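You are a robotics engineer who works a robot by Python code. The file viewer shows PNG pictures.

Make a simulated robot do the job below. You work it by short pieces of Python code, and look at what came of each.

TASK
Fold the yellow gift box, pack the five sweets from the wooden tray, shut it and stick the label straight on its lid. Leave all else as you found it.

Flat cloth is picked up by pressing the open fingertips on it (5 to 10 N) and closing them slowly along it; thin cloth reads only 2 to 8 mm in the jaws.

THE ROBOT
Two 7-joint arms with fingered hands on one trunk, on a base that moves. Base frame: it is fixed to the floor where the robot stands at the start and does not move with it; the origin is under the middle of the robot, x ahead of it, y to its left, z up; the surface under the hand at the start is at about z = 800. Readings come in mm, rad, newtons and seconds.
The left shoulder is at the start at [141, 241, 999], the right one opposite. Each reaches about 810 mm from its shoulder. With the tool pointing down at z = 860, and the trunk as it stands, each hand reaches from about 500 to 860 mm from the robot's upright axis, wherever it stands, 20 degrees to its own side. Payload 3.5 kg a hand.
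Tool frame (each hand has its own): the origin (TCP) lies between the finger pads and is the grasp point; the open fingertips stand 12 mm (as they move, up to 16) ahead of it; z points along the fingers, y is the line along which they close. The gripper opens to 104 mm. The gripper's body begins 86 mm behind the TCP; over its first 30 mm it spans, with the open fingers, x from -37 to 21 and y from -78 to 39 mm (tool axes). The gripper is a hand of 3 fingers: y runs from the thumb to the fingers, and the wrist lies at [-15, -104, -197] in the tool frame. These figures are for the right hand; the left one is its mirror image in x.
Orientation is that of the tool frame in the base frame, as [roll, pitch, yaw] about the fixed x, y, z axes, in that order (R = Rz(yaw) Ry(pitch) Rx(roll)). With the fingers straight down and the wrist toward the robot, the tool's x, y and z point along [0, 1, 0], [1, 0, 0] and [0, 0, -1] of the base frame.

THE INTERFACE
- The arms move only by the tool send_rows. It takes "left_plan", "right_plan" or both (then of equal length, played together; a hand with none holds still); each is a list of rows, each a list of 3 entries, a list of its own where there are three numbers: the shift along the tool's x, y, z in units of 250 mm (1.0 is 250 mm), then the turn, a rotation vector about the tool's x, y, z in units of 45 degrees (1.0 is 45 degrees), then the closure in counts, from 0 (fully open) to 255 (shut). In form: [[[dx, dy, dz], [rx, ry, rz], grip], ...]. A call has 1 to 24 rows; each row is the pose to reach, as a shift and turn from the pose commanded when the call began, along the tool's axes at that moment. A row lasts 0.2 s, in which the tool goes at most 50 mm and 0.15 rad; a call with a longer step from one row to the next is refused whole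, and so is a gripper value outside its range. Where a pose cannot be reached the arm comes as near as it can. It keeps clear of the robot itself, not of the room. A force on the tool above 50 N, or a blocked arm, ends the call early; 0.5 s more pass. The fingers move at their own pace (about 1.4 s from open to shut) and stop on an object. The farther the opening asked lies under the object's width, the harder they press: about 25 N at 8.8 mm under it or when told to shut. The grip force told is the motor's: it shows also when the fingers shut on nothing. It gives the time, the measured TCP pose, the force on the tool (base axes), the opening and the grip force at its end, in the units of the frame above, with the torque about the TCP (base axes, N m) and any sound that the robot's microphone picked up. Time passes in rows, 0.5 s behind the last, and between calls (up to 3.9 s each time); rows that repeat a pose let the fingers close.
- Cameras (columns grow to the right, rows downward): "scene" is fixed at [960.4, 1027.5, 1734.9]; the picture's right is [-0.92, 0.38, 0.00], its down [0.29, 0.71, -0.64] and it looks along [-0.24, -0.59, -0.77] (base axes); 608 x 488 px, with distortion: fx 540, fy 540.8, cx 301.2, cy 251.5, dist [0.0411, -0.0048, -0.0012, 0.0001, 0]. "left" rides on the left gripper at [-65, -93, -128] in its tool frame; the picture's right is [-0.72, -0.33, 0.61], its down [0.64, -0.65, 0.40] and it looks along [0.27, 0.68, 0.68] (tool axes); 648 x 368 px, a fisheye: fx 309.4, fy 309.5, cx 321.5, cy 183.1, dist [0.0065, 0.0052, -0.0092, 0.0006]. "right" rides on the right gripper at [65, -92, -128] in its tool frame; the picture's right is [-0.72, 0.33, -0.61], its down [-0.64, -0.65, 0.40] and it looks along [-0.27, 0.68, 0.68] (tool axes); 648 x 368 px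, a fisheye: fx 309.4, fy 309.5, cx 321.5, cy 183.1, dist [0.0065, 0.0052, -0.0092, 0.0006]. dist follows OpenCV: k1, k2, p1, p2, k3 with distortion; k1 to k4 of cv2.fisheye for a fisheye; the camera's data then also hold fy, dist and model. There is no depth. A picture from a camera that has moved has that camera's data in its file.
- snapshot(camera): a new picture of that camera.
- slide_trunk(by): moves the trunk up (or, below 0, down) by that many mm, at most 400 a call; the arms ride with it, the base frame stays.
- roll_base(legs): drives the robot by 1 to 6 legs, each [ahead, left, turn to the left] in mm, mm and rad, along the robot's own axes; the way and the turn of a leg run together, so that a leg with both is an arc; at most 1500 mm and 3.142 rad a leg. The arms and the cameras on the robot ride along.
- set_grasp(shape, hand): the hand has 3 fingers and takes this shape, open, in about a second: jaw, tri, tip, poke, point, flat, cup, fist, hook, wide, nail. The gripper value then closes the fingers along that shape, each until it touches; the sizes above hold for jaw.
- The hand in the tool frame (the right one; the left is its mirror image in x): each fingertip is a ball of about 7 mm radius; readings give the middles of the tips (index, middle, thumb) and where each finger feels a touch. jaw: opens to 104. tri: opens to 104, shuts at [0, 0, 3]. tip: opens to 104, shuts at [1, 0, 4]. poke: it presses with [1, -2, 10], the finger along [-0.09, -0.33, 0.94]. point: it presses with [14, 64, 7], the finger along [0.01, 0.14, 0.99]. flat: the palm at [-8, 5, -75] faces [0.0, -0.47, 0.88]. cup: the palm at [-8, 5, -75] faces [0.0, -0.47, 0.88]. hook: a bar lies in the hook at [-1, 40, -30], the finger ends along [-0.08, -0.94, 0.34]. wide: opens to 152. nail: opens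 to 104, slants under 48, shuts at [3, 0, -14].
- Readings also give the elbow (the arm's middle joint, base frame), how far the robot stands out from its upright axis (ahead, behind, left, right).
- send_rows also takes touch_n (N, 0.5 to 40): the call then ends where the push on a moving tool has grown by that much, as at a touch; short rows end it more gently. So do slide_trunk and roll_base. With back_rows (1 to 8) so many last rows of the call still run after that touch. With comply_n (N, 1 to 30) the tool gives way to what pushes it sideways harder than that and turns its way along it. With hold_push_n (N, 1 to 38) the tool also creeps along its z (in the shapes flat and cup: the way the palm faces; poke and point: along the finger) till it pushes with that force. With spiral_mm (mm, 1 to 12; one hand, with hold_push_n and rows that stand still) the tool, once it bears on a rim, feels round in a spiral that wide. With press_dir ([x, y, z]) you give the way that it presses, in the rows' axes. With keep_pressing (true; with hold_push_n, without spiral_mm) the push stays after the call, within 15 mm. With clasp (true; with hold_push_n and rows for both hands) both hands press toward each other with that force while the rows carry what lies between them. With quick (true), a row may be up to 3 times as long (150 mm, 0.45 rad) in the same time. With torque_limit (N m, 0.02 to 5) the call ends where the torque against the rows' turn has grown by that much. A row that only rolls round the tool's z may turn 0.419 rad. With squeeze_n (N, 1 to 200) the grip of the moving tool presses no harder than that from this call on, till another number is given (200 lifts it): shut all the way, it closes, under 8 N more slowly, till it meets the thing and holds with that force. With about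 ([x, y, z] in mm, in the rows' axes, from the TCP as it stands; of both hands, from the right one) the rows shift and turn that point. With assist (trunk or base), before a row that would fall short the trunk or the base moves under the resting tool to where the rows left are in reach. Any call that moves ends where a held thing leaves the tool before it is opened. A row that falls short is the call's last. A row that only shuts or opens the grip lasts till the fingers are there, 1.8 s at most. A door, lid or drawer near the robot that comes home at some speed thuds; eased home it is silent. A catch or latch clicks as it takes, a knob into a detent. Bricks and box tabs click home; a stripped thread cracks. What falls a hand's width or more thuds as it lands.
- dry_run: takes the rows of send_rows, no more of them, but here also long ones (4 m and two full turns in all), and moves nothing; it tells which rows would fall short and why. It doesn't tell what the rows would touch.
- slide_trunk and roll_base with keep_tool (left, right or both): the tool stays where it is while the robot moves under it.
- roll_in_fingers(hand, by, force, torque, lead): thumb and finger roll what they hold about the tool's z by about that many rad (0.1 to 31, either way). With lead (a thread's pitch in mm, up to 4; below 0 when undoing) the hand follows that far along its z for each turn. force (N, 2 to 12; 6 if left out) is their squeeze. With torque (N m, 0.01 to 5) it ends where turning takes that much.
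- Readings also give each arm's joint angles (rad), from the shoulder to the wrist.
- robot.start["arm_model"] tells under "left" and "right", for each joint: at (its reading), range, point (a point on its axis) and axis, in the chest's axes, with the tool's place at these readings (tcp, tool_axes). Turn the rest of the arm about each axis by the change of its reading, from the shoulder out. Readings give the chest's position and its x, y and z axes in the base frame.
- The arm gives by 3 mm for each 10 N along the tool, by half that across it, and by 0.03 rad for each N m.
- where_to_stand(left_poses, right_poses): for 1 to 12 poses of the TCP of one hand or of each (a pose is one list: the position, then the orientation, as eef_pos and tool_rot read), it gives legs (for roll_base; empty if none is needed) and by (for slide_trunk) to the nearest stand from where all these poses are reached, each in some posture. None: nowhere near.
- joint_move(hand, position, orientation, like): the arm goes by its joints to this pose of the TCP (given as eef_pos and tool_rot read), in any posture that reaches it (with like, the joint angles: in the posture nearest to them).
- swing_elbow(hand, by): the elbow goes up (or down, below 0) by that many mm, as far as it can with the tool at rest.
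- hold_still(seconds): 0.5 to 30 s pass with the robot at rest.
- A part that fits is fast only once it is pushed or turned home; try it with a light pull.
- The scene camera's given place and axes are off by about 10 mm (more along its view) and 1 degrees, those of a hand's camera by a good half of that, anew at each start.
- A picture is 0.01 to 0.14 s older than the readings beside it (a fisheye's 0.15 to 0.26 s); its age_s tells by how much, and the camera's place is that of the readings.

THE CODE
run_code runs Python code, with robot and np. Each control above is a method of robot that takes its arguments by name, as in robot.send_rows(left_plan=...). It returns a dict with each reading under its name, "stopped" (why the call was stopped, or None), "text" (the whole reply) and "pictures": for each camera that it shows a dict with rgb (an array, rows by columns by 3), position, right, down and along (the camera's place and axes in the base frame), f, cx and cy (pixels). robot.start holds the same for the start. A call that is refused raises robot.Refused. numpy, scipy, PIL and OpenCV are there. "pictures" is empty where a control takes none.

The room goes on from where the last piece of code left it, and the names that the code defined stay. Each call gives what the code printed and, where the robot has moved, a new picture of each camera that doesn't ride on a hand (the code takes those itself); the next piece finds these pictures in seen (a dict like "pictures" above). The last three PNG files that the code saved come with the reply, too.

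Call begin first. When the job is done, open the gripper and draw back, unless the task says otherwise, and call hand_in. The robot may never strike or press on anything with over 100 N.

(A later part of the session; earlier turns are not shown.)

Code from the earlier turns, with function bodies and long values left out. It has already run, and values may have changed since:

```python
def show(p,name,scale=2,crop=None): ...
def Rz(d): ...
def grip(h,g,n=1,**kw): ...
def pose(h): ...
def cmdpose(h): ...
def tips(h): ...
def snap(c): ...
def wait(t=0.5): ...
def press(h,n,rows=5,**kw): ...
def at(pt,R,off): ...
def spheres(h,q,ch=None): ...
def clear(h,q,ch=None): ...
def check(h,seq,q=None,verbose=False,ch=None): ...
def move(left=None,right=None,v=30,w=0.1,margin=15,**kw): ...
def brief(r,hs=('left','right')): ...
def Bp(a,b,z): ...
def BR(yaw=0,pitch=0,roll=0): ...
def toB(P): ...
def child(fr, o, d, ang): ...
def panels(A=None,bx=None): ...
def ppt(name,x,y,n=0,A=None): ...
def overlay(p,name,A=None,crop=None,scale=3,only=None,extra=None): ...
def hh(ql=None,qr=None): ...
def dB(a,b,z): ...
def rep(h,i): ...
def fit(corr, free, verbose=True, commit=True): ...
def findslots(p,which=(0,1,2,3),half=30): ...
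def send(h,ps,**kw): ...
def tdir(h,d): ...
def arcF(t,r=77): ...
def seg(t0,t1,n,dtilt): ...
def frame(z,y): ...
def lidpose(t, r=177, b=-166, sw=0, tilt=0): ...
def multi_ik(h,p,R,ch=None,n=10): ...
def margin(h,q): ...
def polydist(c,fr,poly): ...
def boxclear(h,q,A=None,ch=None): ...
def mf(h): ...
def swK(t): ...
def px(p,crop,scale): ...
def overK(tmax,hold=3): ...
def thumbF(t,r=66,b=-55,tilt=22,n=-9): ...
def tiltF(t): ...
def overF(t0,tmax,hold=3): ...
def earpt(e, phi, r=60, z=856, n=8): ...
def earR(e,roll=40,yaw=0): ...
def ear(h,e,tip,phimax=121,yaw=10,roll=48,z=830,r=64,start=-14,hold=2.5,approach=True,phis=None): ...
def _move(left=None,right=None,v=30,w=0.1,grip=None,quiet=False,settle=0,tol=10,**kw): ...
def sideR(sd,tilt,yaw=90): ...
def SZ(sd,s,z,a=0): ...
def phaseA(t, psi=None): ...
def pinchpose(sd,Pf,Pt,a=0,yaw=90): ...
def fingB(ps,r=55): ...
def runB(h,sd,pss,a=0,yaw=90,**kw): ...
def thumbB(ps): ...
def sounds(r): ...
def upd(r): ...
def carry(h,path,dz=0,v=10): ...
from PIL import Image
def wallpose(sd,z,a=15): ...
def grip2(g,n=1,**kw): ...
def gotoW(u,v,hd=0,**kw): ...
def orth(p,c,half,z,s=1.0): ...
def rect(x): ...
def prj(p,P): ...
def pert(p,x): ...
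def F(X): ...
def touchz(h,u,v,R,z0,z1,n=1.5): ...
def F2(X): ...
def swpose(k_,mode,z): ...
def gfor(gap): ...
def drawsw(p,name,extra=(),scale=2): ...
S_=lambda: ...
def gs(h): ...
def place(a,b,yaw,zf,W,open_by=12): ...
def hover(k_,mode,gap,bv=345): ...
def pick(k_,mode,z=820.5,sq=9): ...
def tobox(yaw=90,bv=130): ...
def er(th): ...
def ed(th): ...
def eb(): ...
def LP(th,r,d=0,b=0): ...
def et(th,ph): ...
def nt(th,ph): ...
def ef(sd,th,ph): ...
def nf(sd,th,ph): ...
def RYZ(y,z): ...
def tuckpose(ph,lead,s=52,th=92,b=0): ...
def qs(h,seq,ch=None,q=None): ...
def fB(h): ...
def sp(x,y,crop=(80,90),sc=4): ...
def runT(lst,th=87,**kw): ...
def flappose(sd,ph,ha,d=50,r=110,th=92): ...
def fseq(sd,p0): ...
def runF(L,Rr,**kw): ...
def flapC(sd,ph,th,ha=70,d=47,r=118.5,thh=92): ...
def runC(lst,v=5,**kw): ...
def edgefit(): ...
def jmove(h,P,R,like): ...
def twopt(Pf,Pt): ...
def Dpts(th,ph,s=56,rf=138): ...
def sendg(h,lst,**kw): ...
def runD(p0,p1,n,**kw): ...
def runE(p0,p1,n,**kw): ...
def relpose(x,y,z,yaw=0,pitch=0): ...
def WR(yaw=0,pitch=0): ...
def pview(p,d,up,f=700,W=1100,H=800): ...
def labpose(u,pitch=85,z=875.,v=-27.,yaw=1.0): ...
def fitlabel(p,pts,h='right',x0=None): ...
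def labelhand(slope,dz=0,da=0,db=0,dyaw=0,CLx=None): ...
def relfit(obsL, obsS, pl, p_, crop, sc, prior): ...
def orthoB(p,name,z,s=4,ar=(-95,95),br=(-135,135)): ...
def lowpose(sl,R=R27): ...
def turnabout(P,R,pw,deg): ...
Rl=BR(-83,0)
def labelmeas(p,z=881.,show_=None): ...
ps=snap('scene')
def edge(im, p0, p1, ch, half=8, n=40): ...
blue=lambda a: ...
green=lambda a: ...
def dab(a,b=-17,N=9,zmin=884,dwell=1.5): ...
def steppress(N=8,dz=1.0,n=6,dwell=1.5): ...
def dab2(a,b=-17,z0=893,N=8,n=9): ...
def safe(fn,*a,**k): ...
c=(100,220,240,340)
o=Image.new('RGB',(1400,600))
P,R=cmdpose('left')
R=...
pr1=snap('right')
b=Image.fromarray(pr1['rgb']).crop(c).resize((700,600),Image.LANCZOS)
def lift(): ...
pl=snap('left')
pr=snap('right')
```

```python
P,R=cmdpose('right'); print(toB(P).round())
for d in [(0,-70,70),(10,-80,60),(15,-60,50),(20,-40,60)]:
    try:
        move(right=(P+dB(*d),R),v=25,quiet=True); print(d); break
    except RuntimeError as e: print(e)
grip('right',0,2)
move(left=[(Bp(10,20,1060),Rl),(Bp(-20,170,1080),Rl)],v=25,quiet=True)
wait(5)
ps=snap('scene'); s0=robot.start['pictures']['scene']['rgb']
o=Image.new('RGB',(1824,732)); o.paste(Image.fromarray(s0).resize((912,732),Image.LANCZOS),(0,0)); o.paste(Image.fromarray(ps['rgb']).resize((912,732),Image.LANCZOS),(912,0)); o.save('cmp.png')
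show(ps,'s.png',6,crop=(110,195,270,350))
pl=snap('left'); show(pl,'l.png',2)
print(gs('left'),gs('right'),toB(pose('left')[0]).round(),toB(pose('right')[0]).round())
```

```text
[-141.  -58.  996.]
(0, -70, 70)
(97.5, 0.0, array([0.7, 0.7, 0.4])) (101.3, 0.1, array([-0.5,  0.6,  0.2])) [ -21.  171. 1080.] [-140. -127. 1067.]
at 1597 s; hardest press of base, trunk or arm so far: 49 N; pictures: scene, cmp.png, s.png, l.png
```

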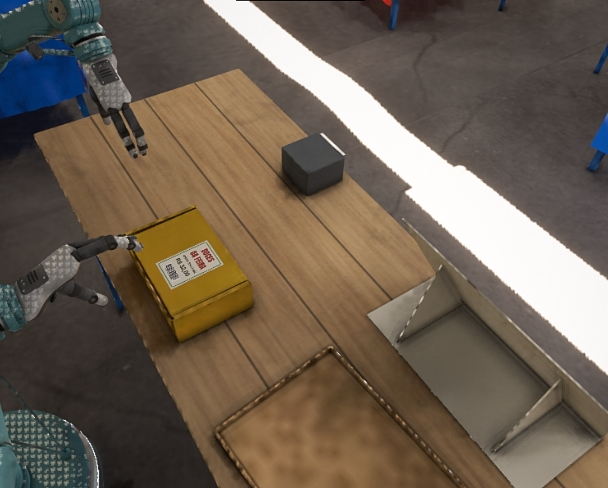

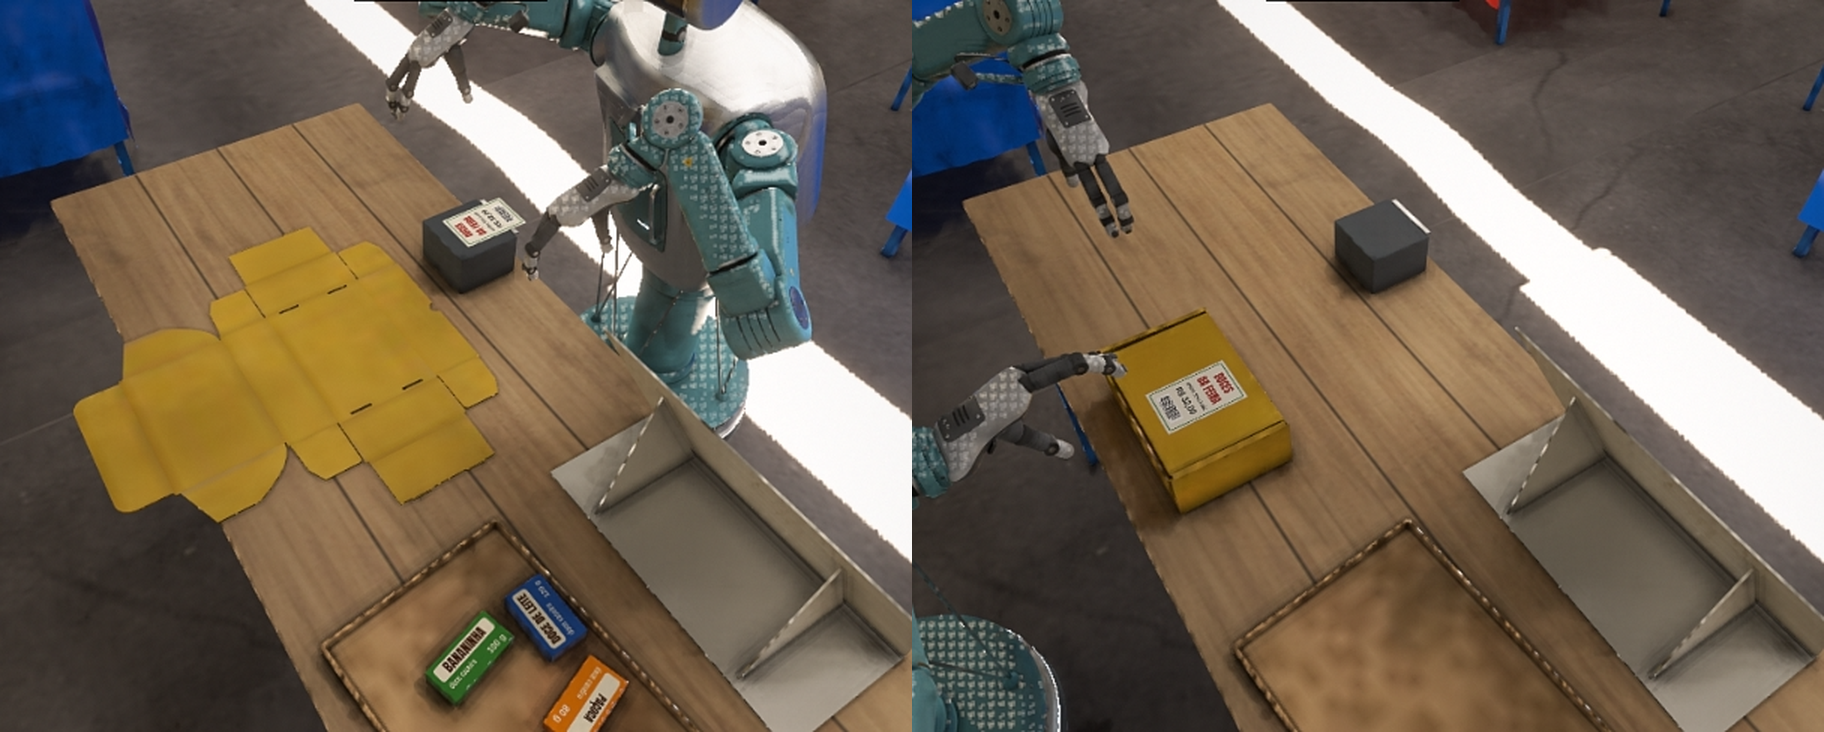

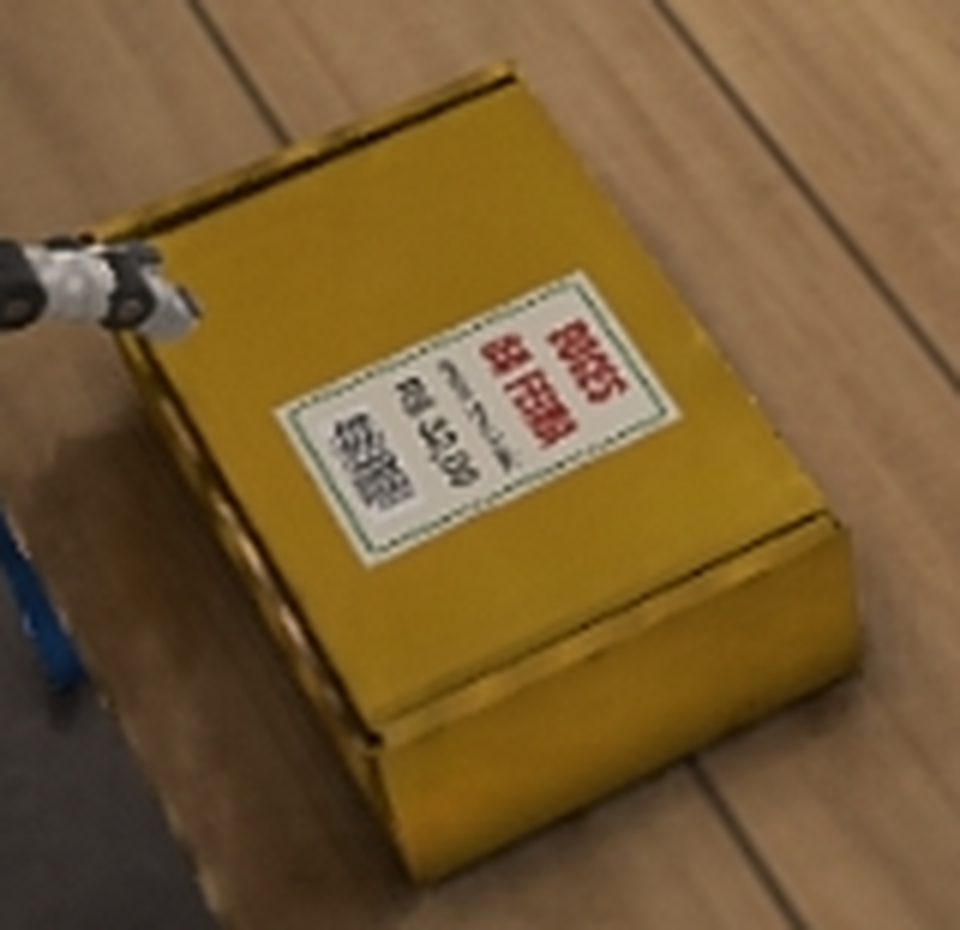

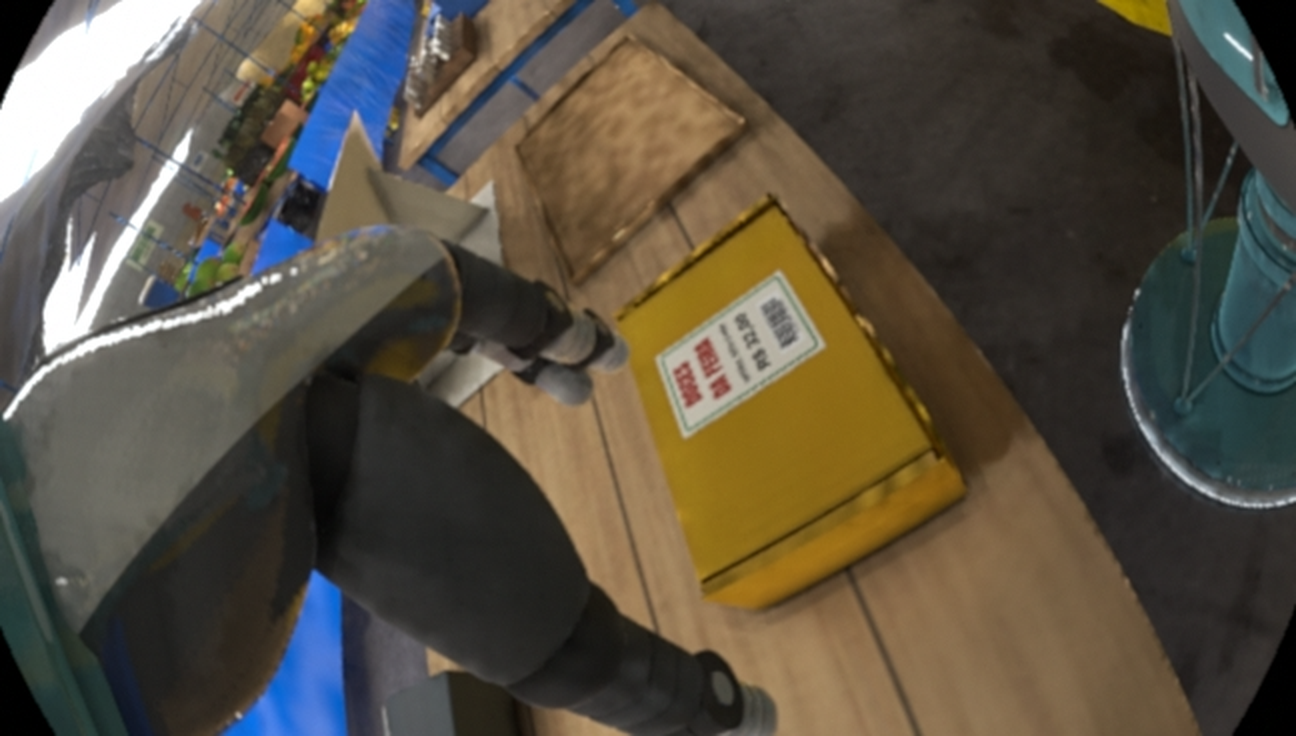

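Request:
hand_in()

```text
Handed in.
```

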